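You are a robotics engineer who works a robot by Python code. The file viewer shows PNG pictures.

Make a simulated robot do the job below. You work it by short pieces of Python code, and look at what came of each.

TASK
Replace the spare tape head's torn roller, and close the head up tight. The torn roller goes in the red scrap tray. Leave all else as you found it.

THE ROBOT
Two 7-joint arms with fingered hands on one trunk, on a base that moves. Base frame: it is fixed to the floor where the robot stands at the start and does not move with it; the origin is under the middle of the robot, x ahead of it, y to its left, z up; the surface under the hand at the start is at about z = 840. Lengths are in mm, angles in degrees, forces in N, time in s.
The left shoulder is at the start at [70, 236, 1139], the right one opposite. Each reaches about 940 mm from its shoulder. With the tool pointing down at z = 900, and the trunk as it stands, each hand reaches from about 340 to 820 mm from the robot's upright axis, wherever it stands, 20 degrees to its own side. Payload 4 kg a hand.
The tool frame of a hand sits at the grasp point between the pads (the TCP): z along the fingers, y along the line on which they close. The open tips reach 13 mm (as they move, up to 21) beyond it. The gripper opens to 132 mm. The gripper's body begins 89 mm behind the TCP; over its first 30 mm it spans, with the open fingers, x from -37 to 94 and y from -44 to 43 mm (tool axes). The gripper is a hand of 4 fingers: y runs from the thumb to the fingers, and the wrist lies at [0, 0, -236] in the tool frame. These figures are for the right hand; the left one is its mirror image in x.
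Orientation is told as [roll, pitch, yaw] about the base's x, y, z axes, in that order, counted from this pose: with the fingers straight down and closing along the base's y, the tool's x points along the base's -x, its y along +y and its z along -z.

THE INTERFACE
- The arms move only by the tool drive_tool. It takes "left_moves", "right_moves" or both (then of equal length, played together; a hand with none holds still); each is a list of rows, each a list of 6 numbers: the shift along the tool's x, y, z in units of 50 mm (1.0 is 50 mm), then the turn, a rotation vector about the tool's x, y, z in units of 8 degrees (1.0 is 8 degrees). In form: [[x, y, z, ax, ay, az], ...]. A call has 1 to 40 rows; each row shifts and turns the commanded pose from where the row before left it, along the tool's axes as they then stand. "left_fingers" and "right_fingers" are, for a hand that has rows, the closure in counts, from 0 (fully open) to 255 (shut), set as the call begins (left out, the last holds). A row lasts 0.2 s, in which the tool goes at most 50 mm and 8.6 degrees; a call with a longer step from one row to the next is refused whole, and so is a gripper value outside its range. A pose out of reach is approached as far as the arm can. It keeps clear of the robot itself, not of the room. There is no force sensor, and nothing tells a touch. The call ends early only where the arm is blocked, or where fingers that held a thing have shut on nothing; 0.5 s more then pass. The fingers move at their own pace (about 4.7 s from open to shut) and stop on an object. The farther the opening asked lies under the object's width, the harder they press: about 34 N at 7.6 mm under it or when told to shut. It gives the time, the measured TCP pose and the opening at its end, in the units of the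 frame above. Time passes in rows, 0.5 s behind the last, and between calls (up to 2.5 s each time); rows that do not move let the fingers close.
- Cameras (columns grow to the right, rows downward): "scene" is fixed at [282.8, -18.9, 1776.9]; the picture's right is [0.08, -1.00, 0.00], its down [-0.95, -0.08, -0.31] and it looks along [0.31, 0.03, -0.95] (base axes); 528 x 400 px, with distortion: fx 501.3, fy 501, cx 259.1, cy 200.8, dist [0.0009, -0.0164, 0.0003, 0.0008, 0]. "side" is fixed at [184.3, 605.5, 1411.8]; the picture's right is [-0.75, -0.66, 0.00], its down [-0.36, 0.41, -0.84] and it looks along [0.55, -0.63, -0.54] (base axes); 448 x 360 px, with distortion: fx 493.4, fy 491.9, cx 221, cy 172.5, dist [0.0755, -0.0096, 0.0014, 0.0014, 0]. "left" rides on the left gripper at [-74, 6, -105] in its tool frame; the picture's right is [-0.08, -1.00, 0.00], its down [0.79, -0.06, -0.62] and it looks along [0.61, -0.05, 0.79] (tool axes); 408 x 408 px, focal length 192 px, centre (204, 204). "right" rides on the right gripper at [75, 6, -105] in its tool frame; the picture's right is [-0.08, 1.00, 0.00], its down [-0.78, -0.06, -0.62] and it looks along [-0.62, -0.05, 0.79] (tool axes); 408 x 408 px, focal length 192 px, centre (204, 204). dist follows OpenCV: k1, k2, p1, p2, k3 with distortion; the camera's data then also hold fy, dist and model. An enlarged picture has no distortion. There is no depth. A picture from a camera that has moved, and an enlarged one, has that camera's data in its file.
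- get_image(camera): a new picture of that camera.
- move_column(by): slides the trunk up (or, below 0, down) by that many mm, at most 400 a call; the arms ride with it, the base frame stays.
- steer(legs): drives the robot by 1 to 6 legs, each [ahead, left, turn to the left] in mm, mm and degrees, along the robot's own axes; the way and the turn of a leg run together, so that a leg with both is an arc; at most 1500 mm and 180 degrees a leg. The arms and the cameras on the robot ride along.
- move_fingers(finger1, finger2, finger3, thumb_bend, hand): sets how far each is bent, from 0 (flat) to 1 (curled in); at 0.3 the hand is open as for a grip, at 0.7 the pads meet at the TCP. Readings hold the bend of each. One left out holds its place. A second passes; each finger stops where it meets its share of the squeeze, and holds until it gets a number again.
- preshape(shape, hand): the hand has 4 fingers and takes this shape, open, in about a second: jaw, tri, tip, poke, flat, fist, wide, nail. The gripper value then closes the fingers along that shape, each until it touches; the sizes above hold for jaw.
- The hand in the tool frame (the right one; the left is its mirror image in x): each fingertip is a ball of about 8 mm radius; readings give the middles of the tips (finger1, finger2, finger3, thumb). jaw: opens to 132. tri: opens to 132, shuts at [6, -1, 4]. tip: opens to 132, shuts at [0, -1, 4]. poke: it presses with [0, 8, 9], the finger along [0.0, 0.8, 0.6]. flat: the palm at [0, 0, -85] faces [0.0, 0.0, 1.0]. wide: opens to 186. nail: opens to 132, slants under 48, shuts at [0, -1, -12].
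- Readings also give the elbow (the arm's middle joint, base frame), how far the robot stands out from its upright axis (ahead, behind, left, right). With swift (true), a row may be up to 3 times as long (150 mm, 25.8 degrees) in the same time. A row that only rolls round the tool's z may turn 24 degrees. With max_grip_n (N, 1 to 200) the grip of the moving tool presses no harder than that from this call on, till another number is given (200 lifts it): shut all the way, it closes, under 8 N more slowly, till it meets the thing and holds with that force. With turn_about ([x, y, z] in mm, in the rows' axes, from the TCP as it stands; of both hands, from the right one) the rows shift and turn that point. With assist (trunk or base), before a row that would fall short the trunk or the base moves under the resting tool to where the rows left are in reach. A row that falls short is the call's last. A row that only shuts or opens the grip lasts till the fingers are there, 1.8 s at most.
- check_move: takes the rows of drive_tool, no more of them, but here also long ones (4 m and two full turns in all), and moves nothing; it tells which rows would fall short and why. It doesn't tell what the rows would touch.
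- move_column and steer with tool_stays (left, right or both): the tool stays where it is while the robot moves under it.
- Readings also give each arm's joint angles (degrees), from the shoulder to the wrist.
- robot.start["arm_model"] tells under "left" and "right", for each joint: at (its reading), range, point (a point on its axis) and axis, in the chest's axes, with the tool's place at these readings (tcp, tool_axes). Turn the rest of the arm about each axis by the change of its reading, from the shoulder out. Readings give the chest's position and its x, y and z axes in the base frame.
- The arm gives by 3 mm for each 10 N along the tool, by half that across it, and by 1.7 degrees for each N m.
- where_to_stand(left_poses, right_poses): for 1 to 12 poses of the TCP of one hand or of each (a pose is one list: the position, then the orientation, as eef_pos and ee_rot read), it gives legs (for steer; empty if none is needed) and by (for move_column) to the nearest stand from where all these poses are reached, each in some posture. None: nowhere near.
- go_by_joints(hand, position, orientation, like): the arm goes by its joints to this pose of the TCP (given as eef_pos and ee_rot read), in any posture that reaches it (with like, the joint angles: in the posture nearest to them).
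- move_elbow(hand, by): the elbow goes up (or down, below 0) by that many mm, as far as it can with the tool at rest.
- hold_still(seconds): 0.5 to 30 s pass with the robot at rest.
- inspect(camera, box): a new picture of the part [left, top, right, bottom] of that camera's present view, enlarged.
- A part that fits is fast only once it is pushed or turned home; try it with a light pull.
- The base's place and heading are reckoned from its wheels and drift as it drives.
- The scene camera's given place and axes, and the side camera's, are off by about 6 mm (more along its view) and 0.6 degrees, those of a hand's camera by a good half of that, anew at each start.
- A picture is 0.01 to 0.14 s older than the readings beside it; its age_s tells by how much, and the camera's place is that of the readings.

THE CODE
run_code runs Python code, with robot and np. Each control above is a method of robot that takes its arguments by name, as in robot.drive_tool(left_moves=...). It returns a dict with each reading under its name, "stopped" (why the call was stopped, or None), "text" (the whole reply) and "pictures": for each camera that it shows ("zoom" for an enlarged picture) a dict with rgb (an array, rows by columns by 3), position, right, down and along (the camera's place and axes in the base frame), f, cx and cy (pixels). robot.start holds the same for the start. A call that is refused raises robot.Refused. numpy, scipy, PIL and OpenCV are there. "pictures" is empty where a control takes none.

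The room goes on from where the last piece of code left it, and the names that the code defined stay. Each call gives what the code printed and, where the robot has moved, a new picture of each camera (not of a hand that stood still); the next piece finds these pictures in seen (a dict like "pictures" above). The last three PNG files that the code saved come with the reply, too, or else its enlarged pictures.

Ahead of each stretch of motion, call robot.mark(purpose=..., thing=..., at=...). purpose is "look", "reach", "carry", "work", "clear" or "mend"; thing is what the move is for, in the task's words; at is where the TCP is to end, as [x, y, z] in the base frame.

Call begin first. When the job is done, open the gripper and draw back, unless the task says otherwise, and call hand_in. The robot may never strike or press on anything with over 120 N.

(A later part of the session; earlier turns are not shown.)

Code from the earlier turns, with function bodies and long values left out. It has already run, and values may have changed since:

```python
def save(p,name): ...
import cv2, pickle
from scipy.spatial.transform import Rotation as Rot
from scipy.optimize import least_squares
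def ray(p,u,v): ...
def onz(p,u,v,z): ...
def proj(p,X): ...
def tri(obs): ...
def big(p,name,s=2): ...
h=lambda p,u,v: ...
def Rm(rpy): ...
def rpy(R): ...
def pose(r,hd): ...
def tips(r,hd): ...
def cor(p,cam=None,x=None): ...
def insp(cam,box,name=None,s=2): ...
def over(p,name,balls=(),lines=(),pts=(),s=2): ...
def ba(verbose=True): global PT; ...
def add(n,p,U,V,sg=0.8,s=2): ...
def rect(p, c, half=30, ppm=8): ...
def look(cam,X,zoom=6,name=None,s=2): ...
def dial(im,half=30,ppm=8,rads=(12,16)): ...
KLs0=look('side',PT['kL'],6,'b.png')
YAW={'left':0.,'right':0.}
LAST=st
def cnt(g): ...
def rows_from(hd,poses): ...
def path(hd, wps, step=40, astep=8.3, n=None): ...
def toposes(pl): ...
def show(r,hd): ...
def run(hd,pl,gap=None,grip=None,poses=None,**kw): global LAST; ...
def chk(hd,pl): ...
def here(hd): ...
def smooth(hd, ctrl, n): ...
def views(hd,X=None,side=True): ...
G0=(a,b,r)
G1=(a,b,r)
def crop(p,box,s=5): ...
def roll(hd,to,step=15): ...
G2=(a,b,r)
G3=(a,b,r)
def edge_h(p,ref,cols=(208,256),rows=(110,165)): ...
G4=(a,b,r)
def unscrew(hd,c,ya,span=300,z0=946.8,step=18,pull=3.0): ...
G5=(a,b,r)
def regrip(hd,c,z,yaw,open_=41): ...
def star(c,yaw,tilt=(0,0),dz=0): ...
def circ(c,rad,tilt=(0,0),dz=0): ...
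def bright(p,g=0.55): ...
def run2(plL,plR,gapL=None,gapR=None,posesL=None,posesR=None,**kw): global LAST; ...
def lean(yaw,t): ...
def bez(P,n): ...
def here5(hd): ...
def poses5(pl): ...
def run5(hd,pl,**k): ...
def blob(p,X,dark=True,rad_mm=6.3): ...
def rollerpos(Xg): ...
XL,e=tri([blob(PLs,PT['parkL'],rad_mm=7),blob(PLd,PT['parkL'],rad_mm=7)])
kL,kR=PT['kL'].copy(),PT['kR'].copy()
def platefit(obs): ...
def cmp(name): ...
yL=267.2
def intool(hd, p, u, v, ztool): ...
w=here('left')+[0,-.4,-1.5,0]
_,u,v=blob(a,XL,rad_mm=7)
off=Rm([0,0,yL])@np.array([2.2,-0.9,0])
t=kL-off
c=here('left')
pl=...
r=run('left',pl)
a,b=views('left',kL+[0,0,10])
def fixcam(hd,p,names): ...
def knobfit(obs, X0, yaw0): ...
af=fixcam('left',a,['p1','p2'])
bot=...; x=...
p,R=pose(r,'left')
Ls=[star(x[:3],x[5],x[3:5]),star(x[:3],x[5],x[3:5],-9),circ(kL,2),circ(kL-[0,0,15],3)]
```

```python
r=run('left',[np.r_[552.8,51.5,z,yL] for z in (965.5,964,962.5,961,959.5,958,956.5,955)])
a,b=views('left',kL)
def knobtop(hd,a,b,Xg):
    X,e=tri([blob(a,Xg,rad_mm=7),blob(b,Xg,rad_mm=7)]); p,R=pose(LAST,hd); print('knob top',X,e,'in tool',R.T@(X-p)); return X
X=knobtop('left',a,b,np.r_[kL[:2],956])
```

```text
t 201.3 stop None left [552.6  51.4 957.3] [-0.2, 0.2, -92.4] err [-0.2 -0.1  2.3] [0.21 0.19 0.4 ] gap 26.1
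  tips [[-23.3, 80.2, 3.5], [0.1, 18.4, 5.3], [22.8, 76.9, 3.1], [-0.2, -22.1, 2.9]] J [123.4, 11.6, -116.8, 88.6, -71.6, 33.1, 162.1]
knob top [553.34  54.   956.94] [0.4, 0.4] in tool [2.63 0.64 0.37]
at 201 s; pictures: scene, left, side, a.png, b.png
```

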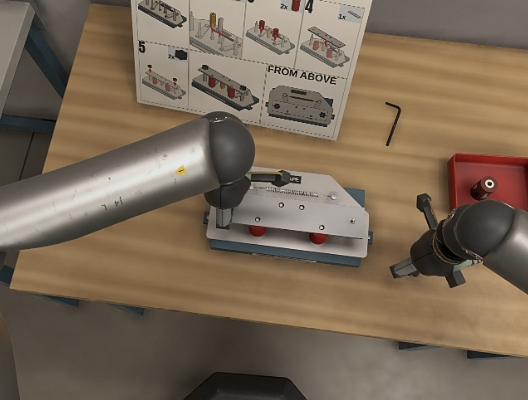

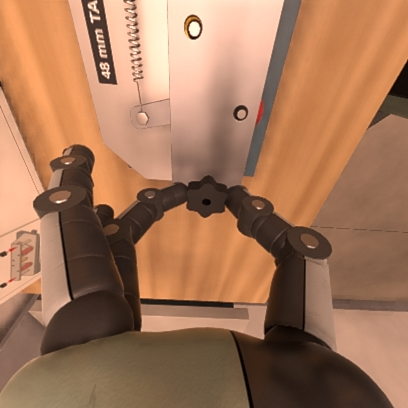

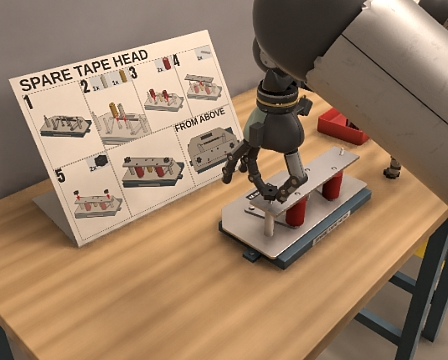

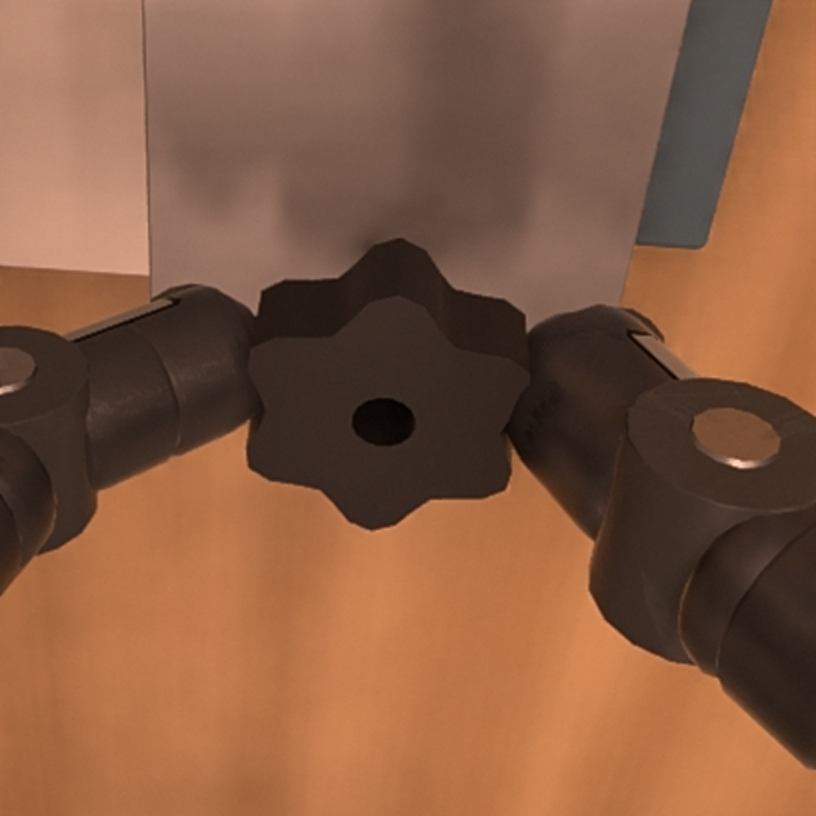

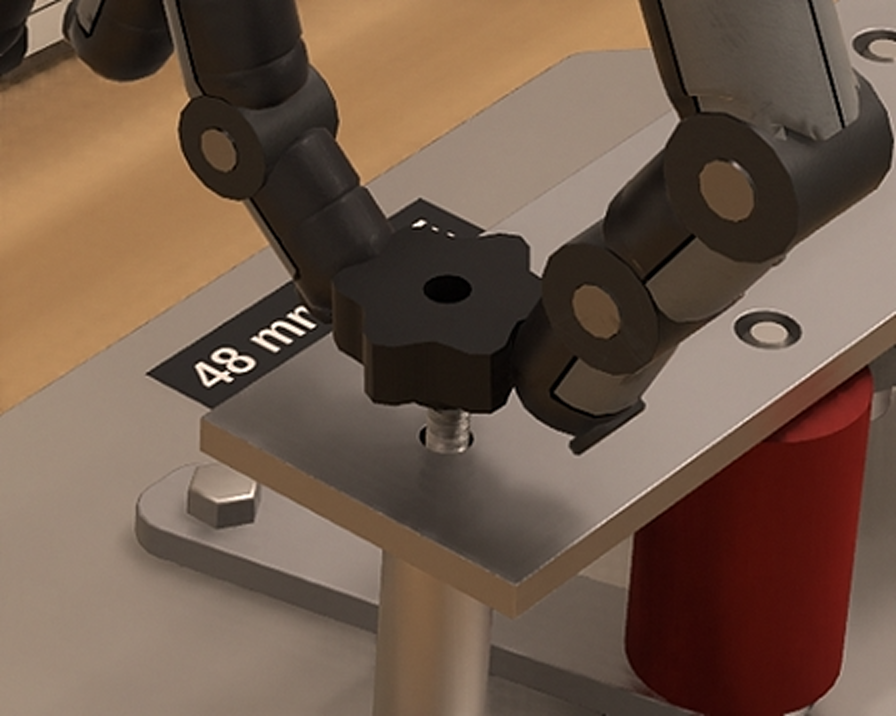

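```python
r=run('left',[np.r_[552.0,50.7,z,yL] for z in (955,953.5,952,950.5,949.5,949)])
a,b=views('left',kL); X=knobtop('left',a,b,np.r_[kL[:2],952])
```

```text
t 202.6 stop None left [553.   50.5 949.4] [-0.1, 0.2, -92.4] err [ 1.  -0.2  0.4] [0.2  0.09 0.4 ] gap 25.5
  tips [[-22.8, 78.1, 3.6], [0.1, 18.4, 5.3], [22.9, 76.5, 4.1], [-0.2, -22.1, 2.9]] J [122.7, 11.6, -116.7, 89.1, -71.3, 32.1, 162.7]
knob top [551.49  53.08 950.41] [0.4, 0.4] in tool [ 2.51 -1.62 -1.  ]
at 203 s; pictures: scene, left, side, a.png, b.png
```

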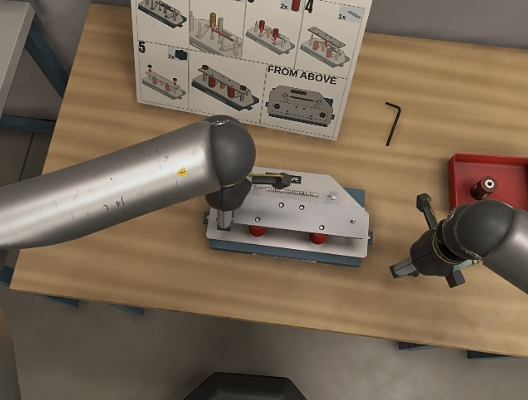

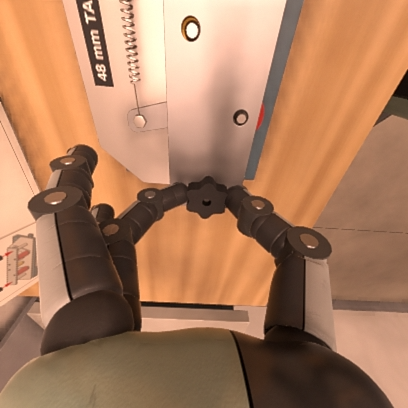

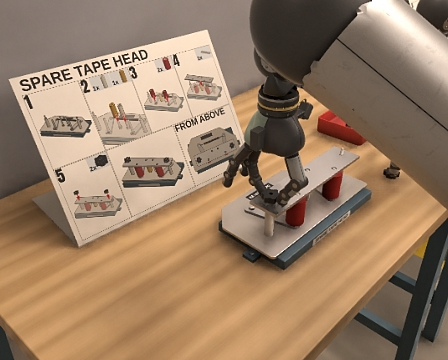

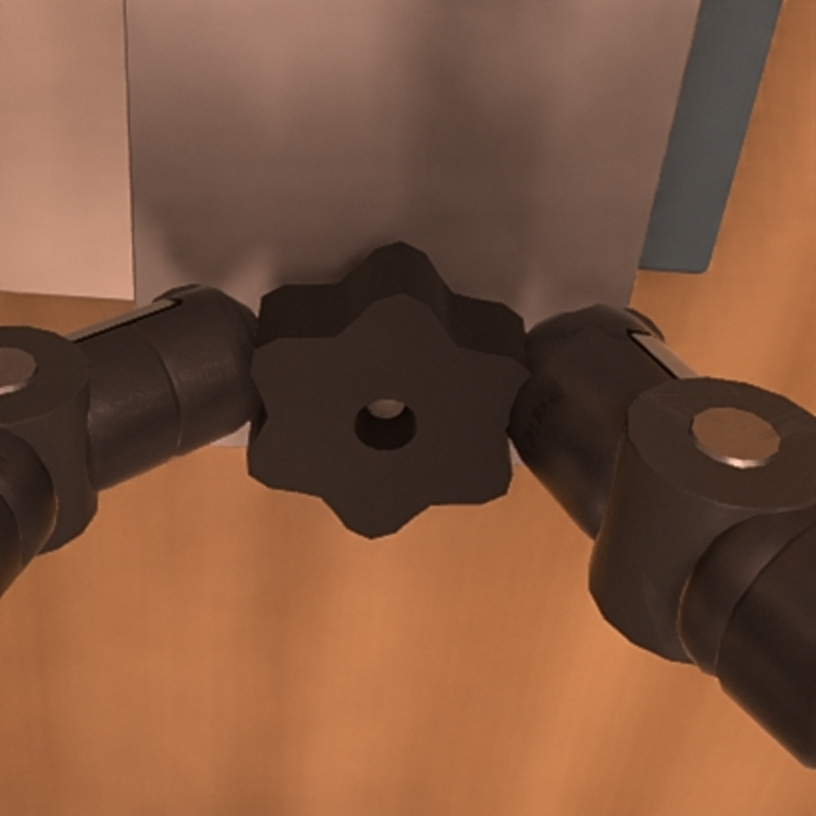

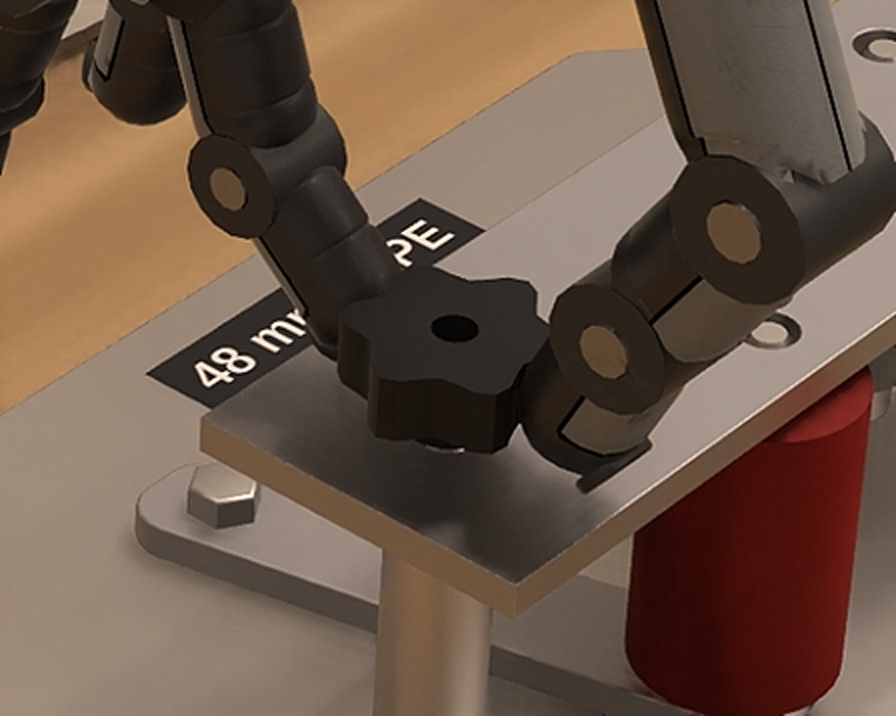

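```python
def height(b,k):
    q,u,v=blob(b,k+[0,0,2],rad_mm=7); o,d=ray(q,u,v); t=((k-o)[:2]@d[:2])/(d[:2]@d[:2]); return (o+d*t)[2]-k[2]
print('height',height(b,kL))
robot.mark(purpose='work',thing='left star knob: screw down tight',at=[kL[0],kL[1],946])
o_=np.array([2.3,-0.7,0])
pl=[]
for i,yw in enumerate(np.linspace(yL,yL-300,37)[1:]):
    t=kL-Rm([0,0,yw])@o_; pl.append(np.r_[t[:2],948.2-(yL-yw)/360,yw])
r=run('left',pl); a,b=views('left',kL); print('height',height(b,kL))
```

```text
height 3.9881318409894675
t 210.2 stop None left [554.9  50.7 947.5] [0.3, 0.0, -32.5] err [ 0.78 -1.82  0.13] [ 0.25 -0.16  0.3 ] gap 25.5
  tips [[-22.8, 78.1, 3.6], [0.0, 18.1, 4.5], [22.9, 76.5, 4.1], [-0.1, -20.5, 1.8]] J [131.5, 7.1, -130.8, 92.3, -54.1, 39.4, -129.6]
height 3.2328000878056855
at 210 s; pictures: scene, left, side, a.png, b.png
```

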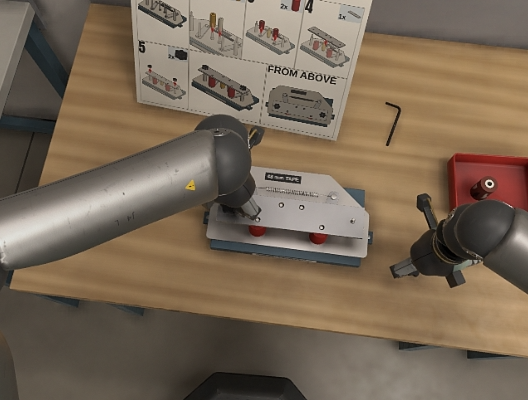

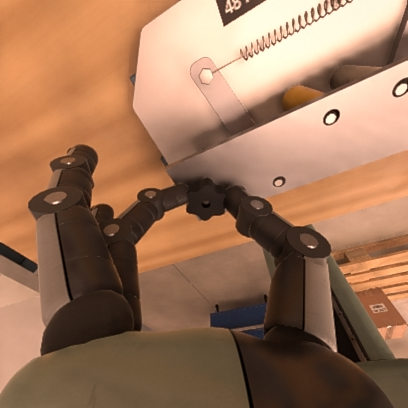

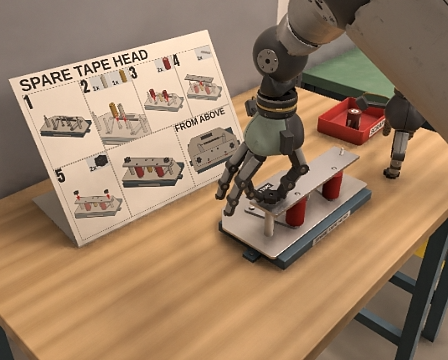

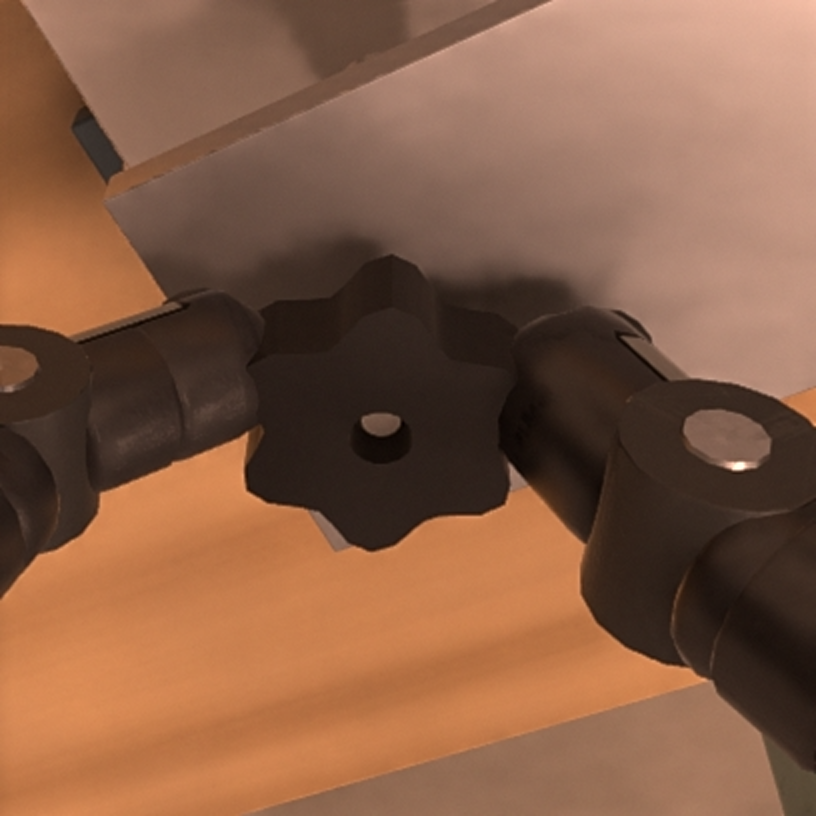

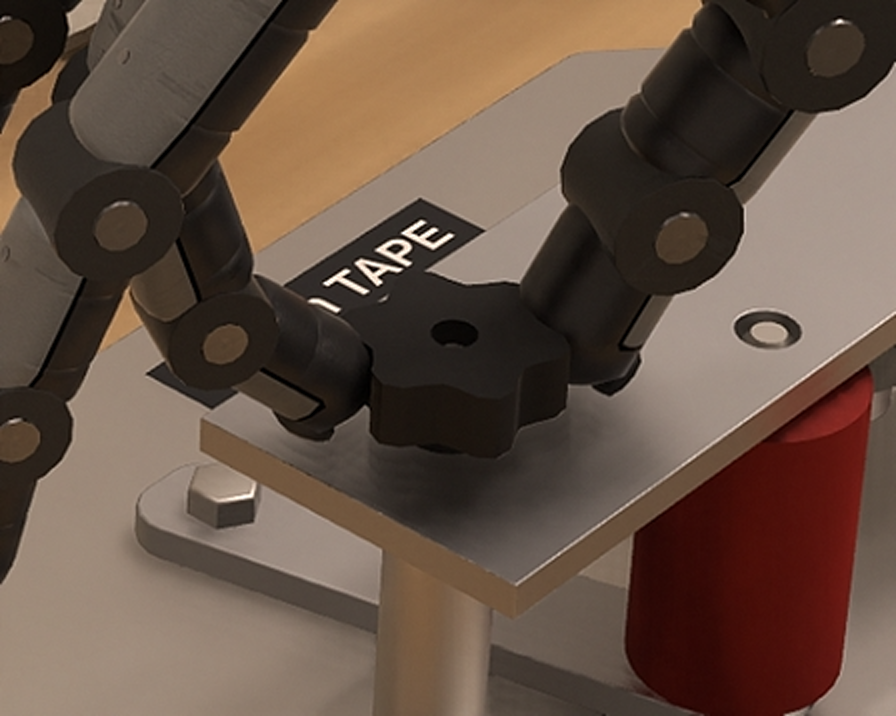

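```python
def screw(hd,c,ya,hgt,span=300,step=18):
    z=946.6+hgt
    regrip(hd,c,z,ya)
    w=np.r_[c[:2],z-0.7,ya-7]; n=int(np.ceil((span-7)/step))
    return run(hd,[w]+[np.r_[w[:3],ya-7-(span-7)*(i+1)/n] for i in range(n)])
H=3.23
for i in range(3):
    r=screw('left',kL,yL,H); a,b=views('left',kL); H2=height(b,kL); print('height',H2)
    ok=0.6<H-H2<1.1 and not r['stopped']; H=H2
    if not ok: break
```

```text
t 211.9 stop None left [554.   52.3 947.9] [0.1, 0.4, -32.4] err [-0.12 -0.22  0.53] [0.3  0.28 0.4 ] gap 43.3
  tips [[-22.0, 100.1, -10.3], [0.4, 29.3, 4.3], [22.4, 102.3, -11.3], [0.0, -30.1, 3.3]] J [131.5, 7.1, -130.7, 92.3, -54.2, 39.6, -129.4]
t 215.2 stop None left [551.5  52.9 949.2] [-0.1, 0.0, -92.5] err [-0.31 -0.28 -0.63] [0.  0.1 0.3] gap 43.3
  tips [[-23.3, 102.4, -11.9], [0.4, 29.3, 4.3], [22.0, 100.2, -10.9], [0.0, -30.1, 3.3]] J [121.2, 12.8, -114.1, 89.0, -74.0, 30.6, 161.8]
t 216.5 stop None left [551.9  51.7 949.5] [-0.1, 0.0, -92.6] err [ 0.09 -1.48 -0.33] [0.  0.1 0.2] gap 28.4
  tips [[-23.9, 91.7, -3.5], [-0.2, 20.1, 3.7], [22.9, 90.9, -1.9], [0.0, -21.5, 1.5]] J [121.2, 12.7, -114.1, 89.1, -73.9, 30.5, 161.6]
t 220.6 stop None left [552.7  53.1 949.2] [0.2, 0.1, -32.9] err [ 0.89 -0.08  0.07] [ 0.22 -0.02 -0.1 ] gap 26.6
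  tips [[-23.6, 77.6, 4.2], [-0.3, 19.4, 3.7], [23.2, 78.4, 4.3], [0.0, -21.5, 1.5]] J [132.2, 7.1, -131.3, 93.0, -53.2, 39.8, -129.3]
height 2.6935926368490755
at 221 s; pictures: scene, side, a.png, b.png
```

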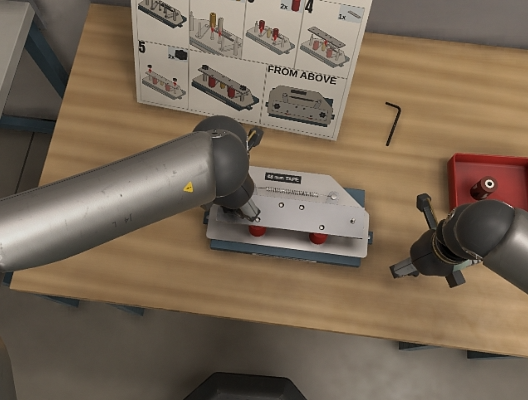

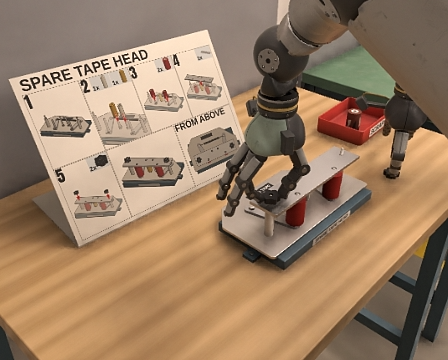

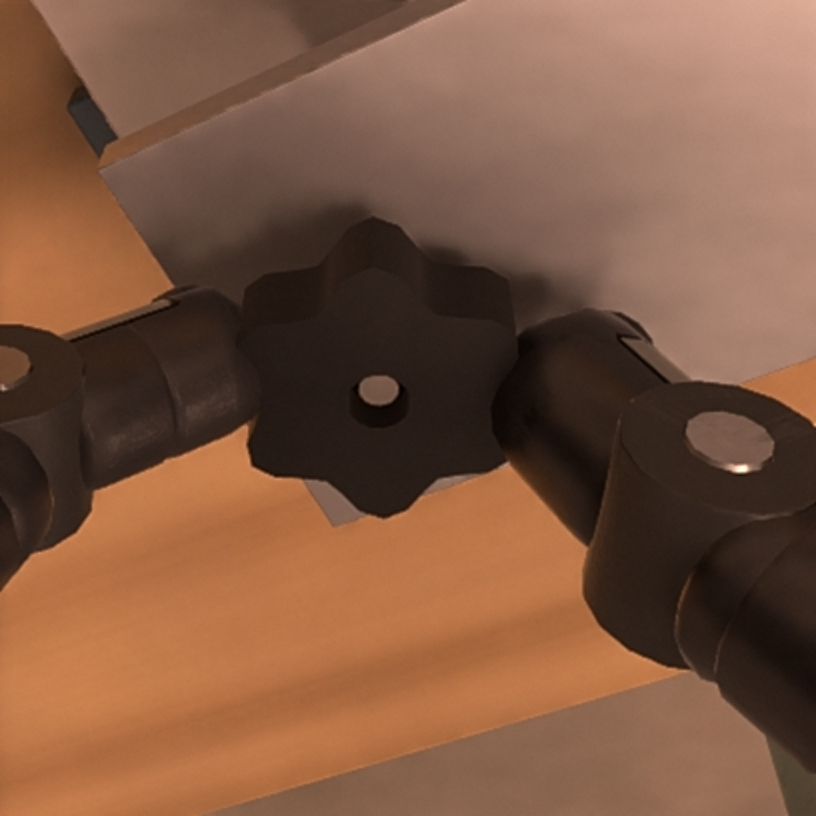

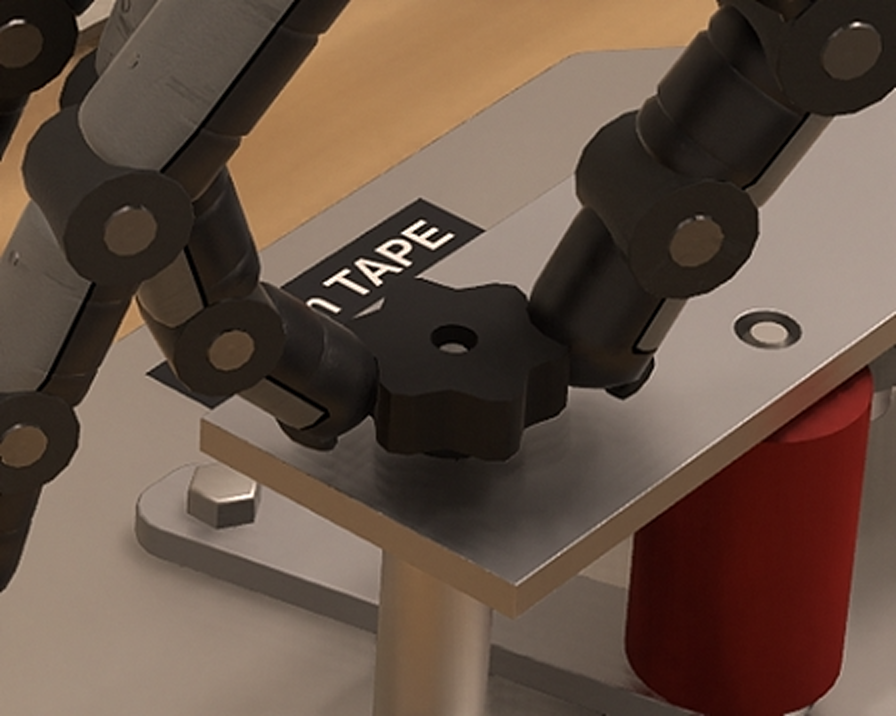

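```python
def height(b,k):
    q=cor(b); im=cv2.GaussianBlur(np.asarray(b['rgb']).astype(np.float32).mean(2),(0,0),0.6)
    d=(k-q['position'])[:2]; a0=np.arctan2(d[1],d[0]); an=a0+np.radians(np.linspace(-75,75,21)); best=[]
    hs=np.arange(-1,7,0.05)
    for hh in hs:
        val=[]
        for rad in (2.75,3.75):
            u=(proj(q,k+np.stack([rad*np.cos(an),rad*np.sin(an),0*an+hh],1))-0.5).astype(np.float32)
            val.append(np.log(5+cv2.remap(im,u[None,:,0],u[None,:,1],cv2.INTER_LINEAR)))
        best.append(np.median(val[1]-val[0]))
    return round(float(hs[int(np.argmax(cv2.GaussianBlur(np.array(best)[None],(0,0),3)))]),2)
print([height(g,kL) for g in (KLs0,G1[1],G2[1],G3[1],G4[1],G5[1],b)])
H=2.35
for i in range(2):
    r=screw('left',kL,yL+4,H,span=304); a,b=views('left',kL); print('height',height(b,kL)); H-=0.84
    if r['stopped']: break
```

```text
[-0.1, 0.15, 0.7, 1.55, 2.4, 3.2, 2.25]
t 222.1 stop None left [551.9  52.4 949.4] [0.0, 0.4, -32.5] err [ 0.09 -0.78  0.27] [0.22 0.34 0.3 ] gap 41.6
  tips [[-23.0, 98.7, -8.9], [-0.4, 27.6, 5.7], [23.0, 102.0, -10.5], [0.1, -29.6, 3.1]] J [132.1, 7.1, -131.3, 93.0, -53.2, 39.9, -129.0]
t 225.6 stop None left [550.   53.8 950.7] [-0.2, 0.0, -88.4] err [-1.81  0.62  1.75] [-0.   0.2  0.4] gap 41.6
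  tips [[-23.0, 98.7, -8.9], [-0.4, 27.6, 5.7], [23.2, 99.9, -10.2], [0.1, -29.6, 3.1]] J [121.1, 12.8, -114.0, 89.1, -74.2, 30.5, 165.7]
t 227.7 stop None left [550.2  53.5 949.4] [-0.1, 0.2, -88.8] err [-1.61  0.32  0.45] [0.2 0.1 0. ] gap 26.3
  tips [[-23.0, 83.8, 2.0], [0.0, 19.4, 4.4], [22.8, 84.5, 2.5], [-0.9, -20.1, 2.1]] J [121.1, 12.8, -114.0, 89.2, -74.2, 30.4, 165.5]
t 231.7 stop None left [552.2  53.2 949.3] [0.1, -0.1, -32.6] err [0.39 0.02 1.05] [ 0.03 -0.14  0.2 ] gap 25.8
  tips [[-23.0, 78.6, 4.4], [0.0, 19.4, 4.4], [22.9, 83.2, 1.5], [-0.9, -20.1, 2.1]] J [132.0, 7.7, -130.7, 93.5, -53.6, 39.2, -129.1]
height 1.4
t 234.0 stop None left [551.   51.4 950. ] [0.2, -0.1, -32.5] err [-0.81 -1.78  1.75] [ 0.11 -0.19  0.3 ] gap 40.8
  tips [[-23.1, 102.9, -12.5], [-0.1, 29.9, 4.4], [22.4, 100.1, -10.6], [-0.3, -30.2, 4.5]] J [131.9, 7.5, -130.7, 93.1, -53.8, 39.4, -129.1]
t 237.7 stop None left [550.7  51.9 949.9] [-0.2, -0.2, -88.3] err [-1.11 -1.28  1.79] [-0.2   0.19  0.5 ] gap 40.8
  tips [[-23.1, 102.9, -12.5], [-0.1, 29.9, 4.4], [22.4, 100.1, -10.6], [-0.3, -30.2, 4.5]] J [120.8, 13.0, -113.7, 89.1, -74.1, 30.1, 165.8]
t 239.5 stop None left [550.4  52.9 947.6] [-0.1, -0.1, -88.5] err [-1.41 -0.28 -0.51] [-0.1  0.1  0.3] gap 24.8
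  tips [[-23.3, 85.4, 0.7], [-0.9, 19.1, 4.0], [22.8, 86.6, -0.6], [0.0, -20.0, 3.3]] J [120.7, 13.0, -113.8, 89.2, -74.1, 30.0, 165.6]
t 243.5 stop None left [551.1  53.1 946.2] [0.1, 0.3, -32.7] err [-0.71 -0.08 -1.21] [0.25 0.2  0.1 ] gap 24.7
  tips [[-22.4, 78.2, 3.1], [-0.9, 19.1, 4.0], [23.4, 77.3, 4.2], [0.0, -20.0, 3.3]] J [130.8, 7.8, -129.6, 92.6, -55.5, 38.9, -130.2]
height 0.55
at 244 s; pictures: scene, side, a.png, b.png
```

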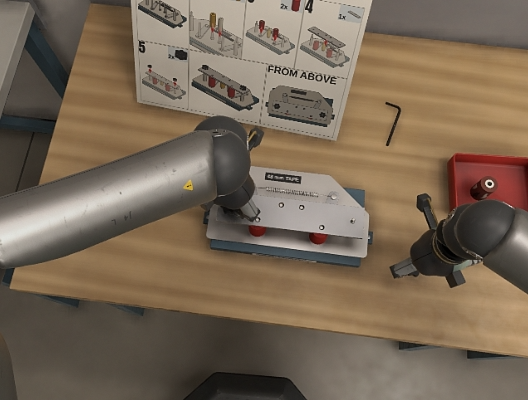

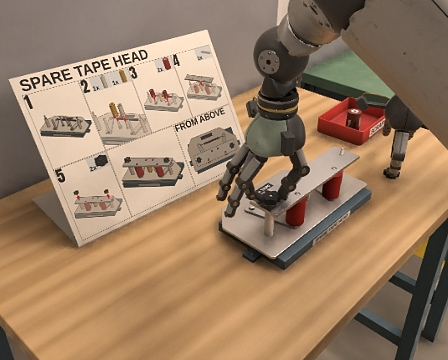

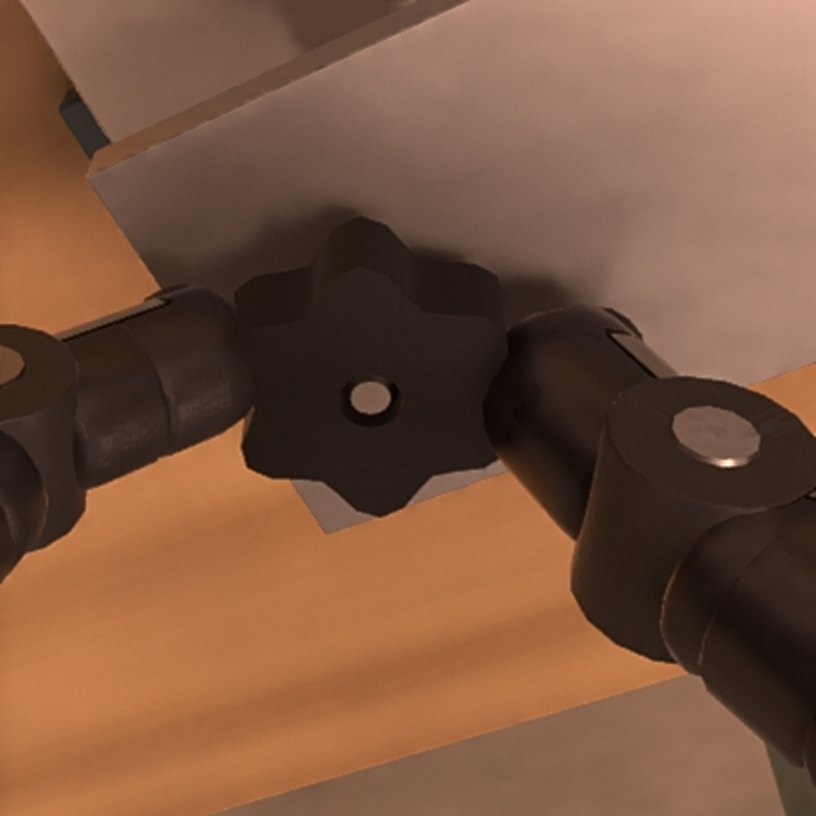

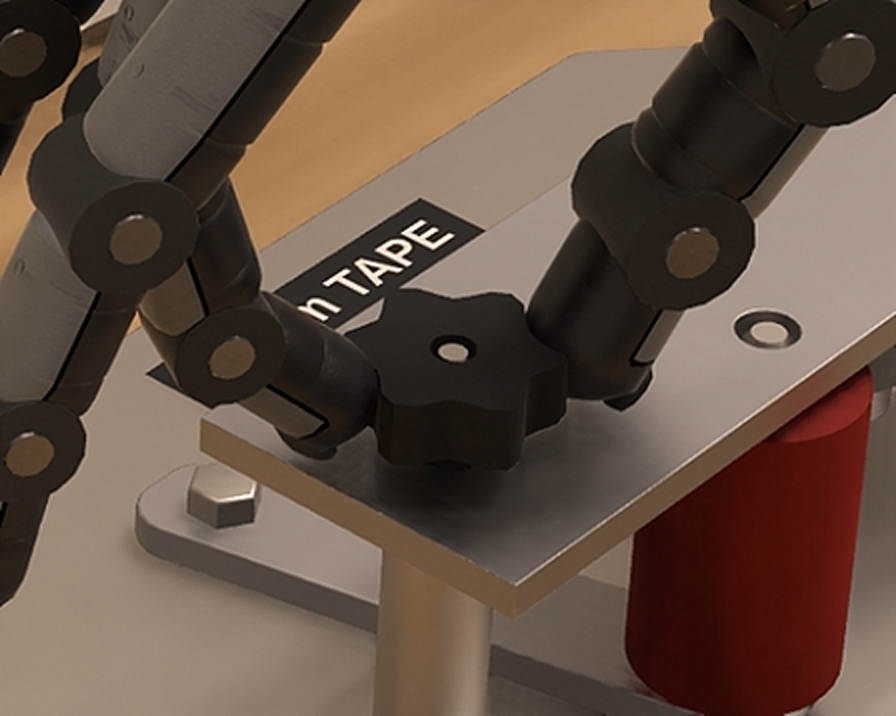

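```python
def angle(a,k,hgt=0):
    q=cor(a); _,u,v=blob(a,k,False,3.0); c=onz(q,u,v,k[2])+[0,0,hgt]
    d=(c-q['position'])[:2]; a0=np.degrees(np.arctan2(d[1],d[0])); im=np.asarray(a['rgb']).astype(np.float32)[...,0]
    an=a0+np.arange(-42,43,1.); rr=np.arange(10,18,0.05)
    P=c+np.stack([rr[None]*np.cos(np.radians(an))[:,None],rr[None]*np.sin(np.radians(an))[:,None],np.zeros((len(an),len(rr)))],-1)
    U=(proj(q,P)-0.5).astype(np.float32); V=cv2.remap(im,U[...,0],U[...,1],cv2.INTER_LINEAR)
    e=rr[np.argmax(V>(V[:,:1]+V[:,-1:])/2,1)]
    A=np.c_[np.ones(len(an)),np.cos(np.radians(6*an)),np.sin(np.radians(6*an))]; s=np.linalg.lstsq(A,e,rcond=None)[0]
    return round(float(np.degrees(np.arctan2(-s[2],-s[1]))/6),1)   # direction of a valley, -30..30
print('start',angle(G0[0],kL),angle(G2[0],kL,.83),'now',angle(a,kL,.67))
regrip('left',kL+[.4,0,0],947.3,271)
w=np.r_[kL[:2],946.8,264]
ys=list(np.linspace(264,54,13)[1:])+[42,34,28,24,20,16,13]
r=run('left',[w]+[np.r_[w[:3],y] for y in ys])
a,b=views('left',kL); print('height',height(b,kL),'valley',angle(a,kL))
```

```text
start -3.0 -2.3 now 5.5
t 245.9 stop None left [550.2  52.5 947. ] [-0.1, 0.3, -32.4] err [-1.61 -0.68 -0.41] [0.08 0.31 0.4 ] gap 42.8
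  tips [[-23.3, 100.5, -9.8], [0.6, 28.4, 5.0], [23.1, 100.1, -10.1], [0.0, -29.9, 3.6]] J [130.8, 7.9, -129.5, 92.7, -55.5, 38.9, -129.9]
t 249.4 stop None left [552.   54.6 948.9] [-0.1, 0.2, -88.6] err [-0.21  1.42  1.6 ] [0.2 0.1 0.4] gap 42.8
  tips [[-23.3, 100.5, -9.8], [0.6, 28.4, 5.0], [23.1, 100.1, -10.1], [0.0, -29.9, 3.6]] J [120.1, 12.9, -113.0, 88.7, -75.3, 29.5, 165.0]
t 251.5 stop None left [551.2  53.2 947.6] [-0.2, 0.3, -88.9] err [-1.01  0.02  0.3 ] [0.3  0.21 0.1 ] gap 27.9
  tips [[-23.0, 84.4, 1.1], [-0.2, 18.6, 3.8], [22.5, 79.8, 3.2], [-0.1, -21.8, 1.3]] J [120.1, 12.9, -113.0, 88.8, -75.2, 29.4, 164.9]
t 255.9 stop None left [551.7  53.5 946.1] [0.3, -0.1, 13.0] err [-0.11  0.32 -0.7 ] [ 0.31 -0.03  0.  ] gap 27.5
  tips [[-22.8, 87.4, 0.2], [-0.2, 18.6, 3.8], [22.7, 76.9, 3.7], [-0.4, -20.8, 2.1]] J [132.1, 7.2, -131.2, 93.3, -53.2, 39.5, -83.3]
height 4.55 valley -8.1
at 256 s; pictures: scene, left, side, a.png, b.png
```

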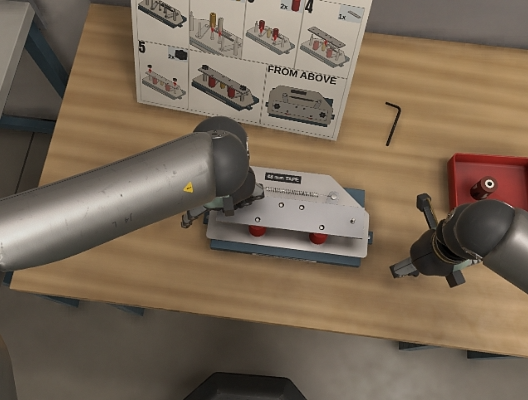

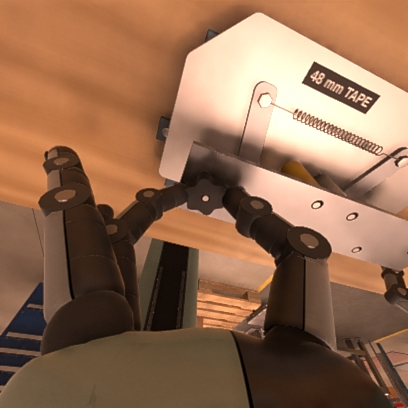

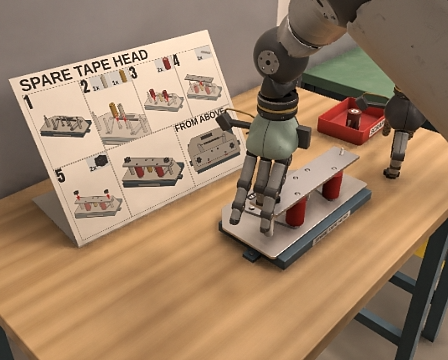

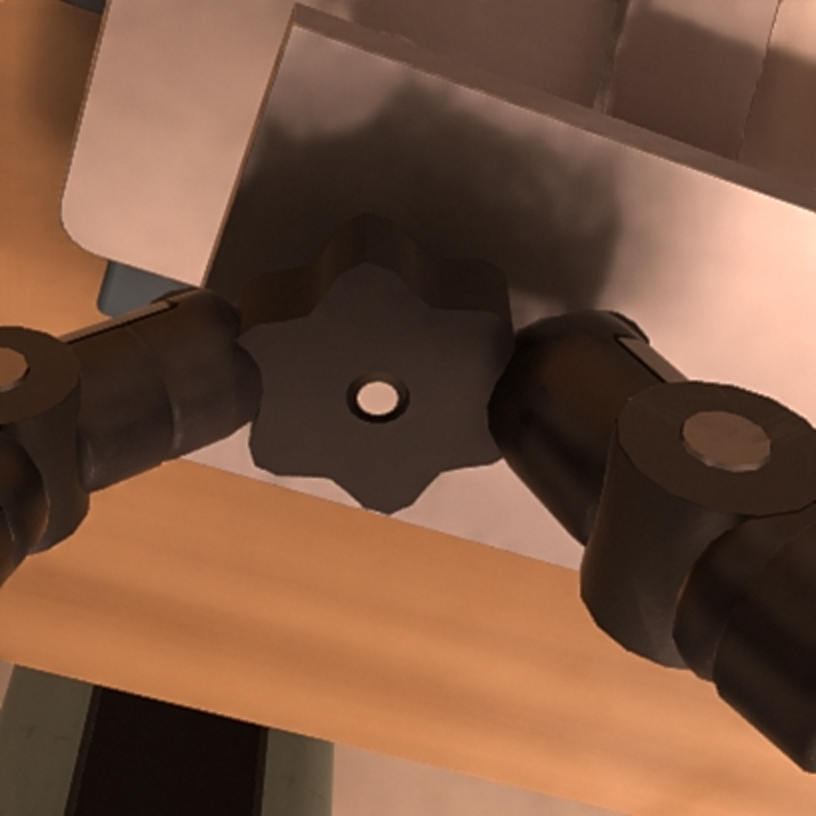

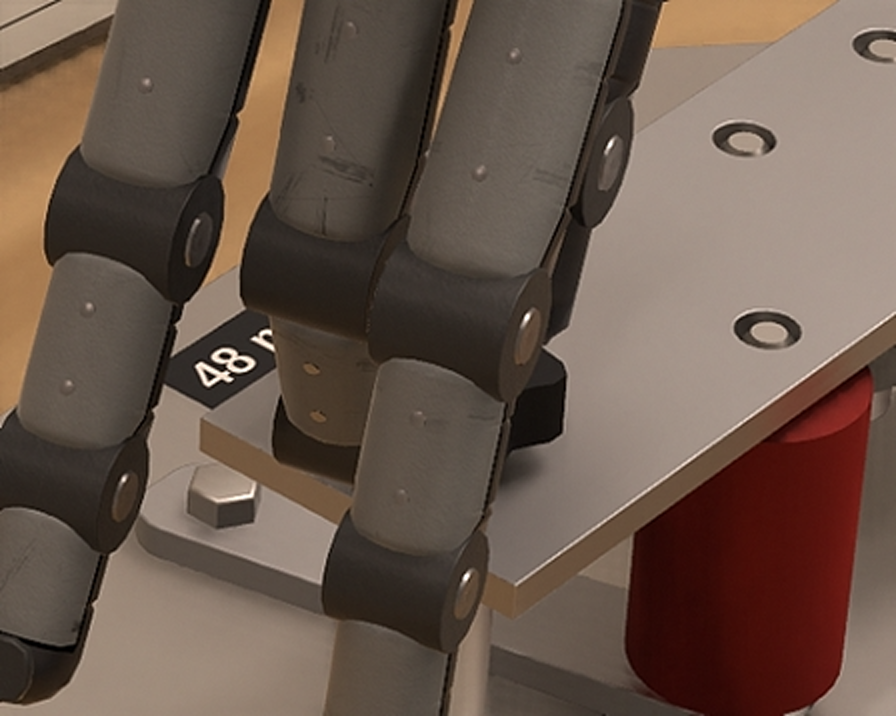

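```python
def nudge(hd,k,d=15):
    c=here(hd); n=int(np.ceil(d/5)); r=run(hd,[c-[0,0,0,d*(i+1)/n] for i in range(n)])
    a=insp(hd,[150,140,270,260],'a.png'); return r,a,angle(a,k)
A0=-8.1
r,a,A1=nudge('left',kL); print(A1,'turned',(A0-A1+10)%60-10)
```

```text
t 256.8 stop None left [551.6  53.5 946.1] [0.4, 0.3, -1.6] err [-0.21  0.32 -0.7 ] [0.41 0.29 0.4 ] gap 27.5
  tips [[-22.8, 87.4, 0.2], [-0.2, 18.6, 3.8], [22.7, 76.9, 3.7], [-0.4, -20.8, 2.1]] J [131.5, 7.4, -130.6, 92.9, -54.3, 39.4, -98.5]
-22.8 turned 14.700000000000003
at 257 s; pictures: scene, left, side, a.png
```

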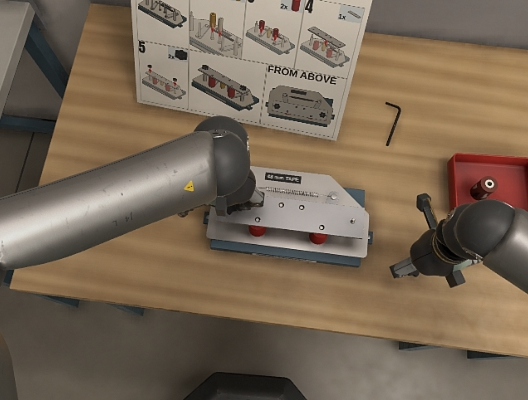

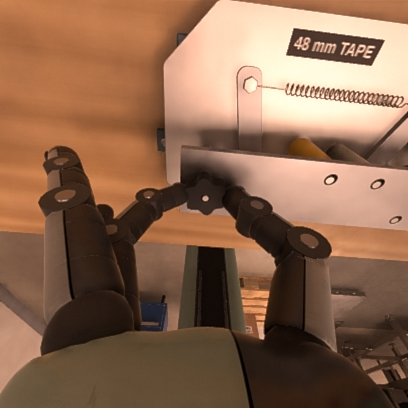

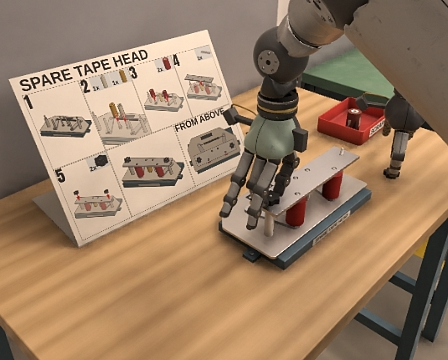

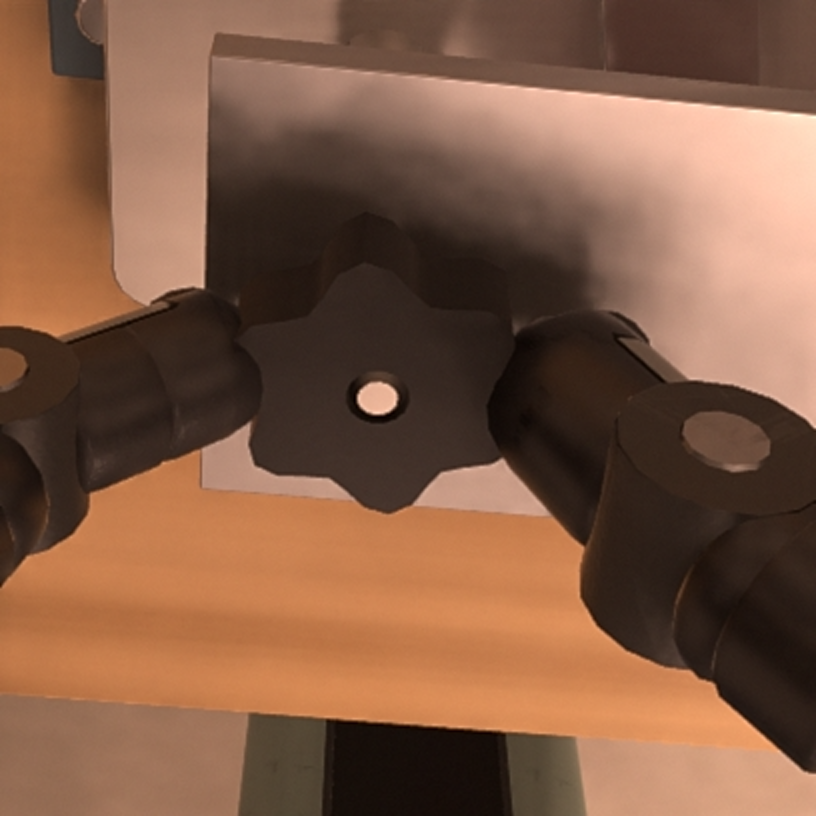

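```python
while YAW['left']>-50:
    A0=A1; r,a,A1=nudge('left',kL); d=(A0-A1+10)%60-10; print(A1,'turned',d)
    if d<11 or r['stopped']: break
b=look('side',kL,6,'b.png'); print(height(b,kL))
```

```text
t 257.7 stop None left [551.5  53.4 946. ] [0.0, 0.3, -16.7] err [-0.31  0.22 -0.8 ] [0.09 0.29 0.3 ] gap 27.6
  tips [[-22.8, 87.4, 0.2], [-0.2, 18.6, 3.8], [22.7, 76.9, 3.7], [-0.4, -20.8, 2.1]] J [131.0, 8.0, -129.6, 92.9, -55.3, 38.9, -114.1]
22.7 turned 14.5
t 258.6 stop None left [551.4  53.3 946.2] [0.1, 0.0, -31.7] err [-0.41  0.12 -0.6 ] [ 0.08 -0.05  0.3 ] gap 27.3
  tips [[-22.8, 87.4, 0.2], [-0.2, 18.6, 3.8], [22.7, 76.9, 3.7], [-0.4, -20.8, 2.1]] J [130.7, 8.2, -129.0, 92.9, -56.1, 38.4, -129.4]
8.0 turned 14.7
t 260.4 stop None left [551.6  53.4 946.3] [0.0, 0.3, -46.6] err [-0.21  0.22 -0.5 ] [0.22 0.21 0.4 ] gap 27.2
  tips [[-22.8, 87.4, 0.2], [-0.2, 18.6, 3.8], [22.7, 76.9, 3.7], [-0.4, -20.8, 2.1]] J [132.1, 7.2, -131.4, 93.1, -53.0, 39.7, -143.0]
-6.6 turned 14.600000000000001
t 261.3 stop None left [551.6  53.1 946.3] [-0.2, 0.2, -61.4] err [-0.21 -0.08 -0.5 ] [0.08 0.27 0.6 ] gap 27.3
  tips [[-22.8, 87.4, 0.2], [-0.2, 18.6, 3.8], [22.7, 76.9, 3.7], [-0.4, -20.8, 2.1]] J [133.4, 6.1, -133.8, 93.6, -49.6, 40.8, -156.1]
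-18.2 turned 11.600000000000001
-0.1
at 261 s; pictures: scene, left, side, a.png, b.png
```

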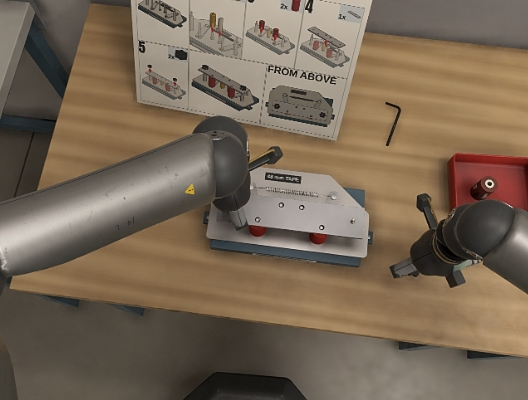

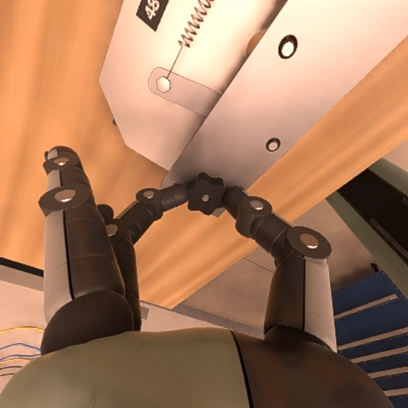

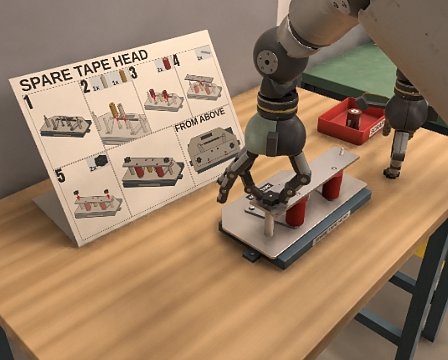

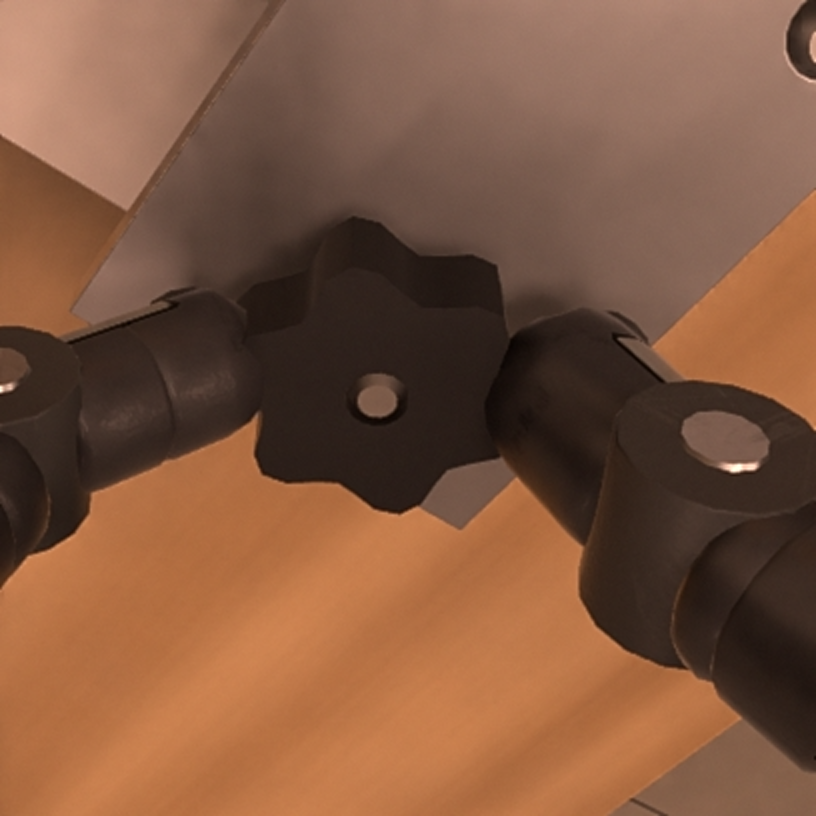

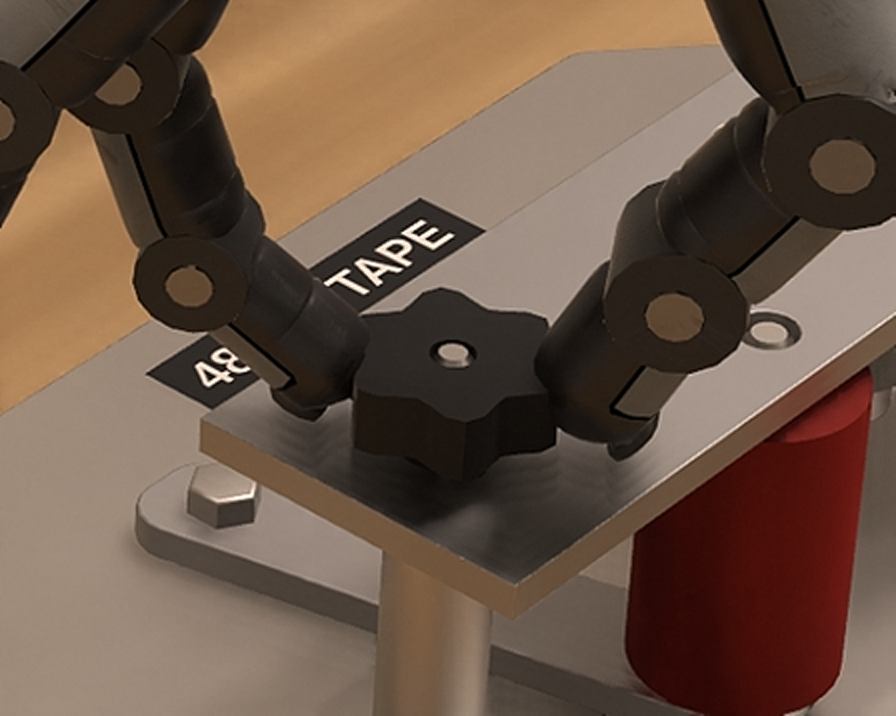

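```python
A0=A1; r,a,A1=nudge('left',kL,12); d=(A0-A1+10)%60-10; print(A1,'turned',d)
b=look('side',kL,6,'b.png'); print(height(b,kL))
```

```text
t 262.2 stop None left [551.5  53.2 946.6] [0.0, 0.2, -73.2] err [-0.31  0.02 -0.2 ] [0.19 0.06 0.8 ] gap 27.3
  tips [[-22.8, 87.4, 0.2], [-0.2, 18.6, 3.8], [22.7, 76.9, 3.7], [-0.4, -20.8, 2.1]] J [134.7, 5.4, -135.6, 94.2, -46.8, 41.4, -166.4]
-27.2 turned 9.0
-0.15
at 262 s; pictures: scene, left, side, a.png, b.png
```

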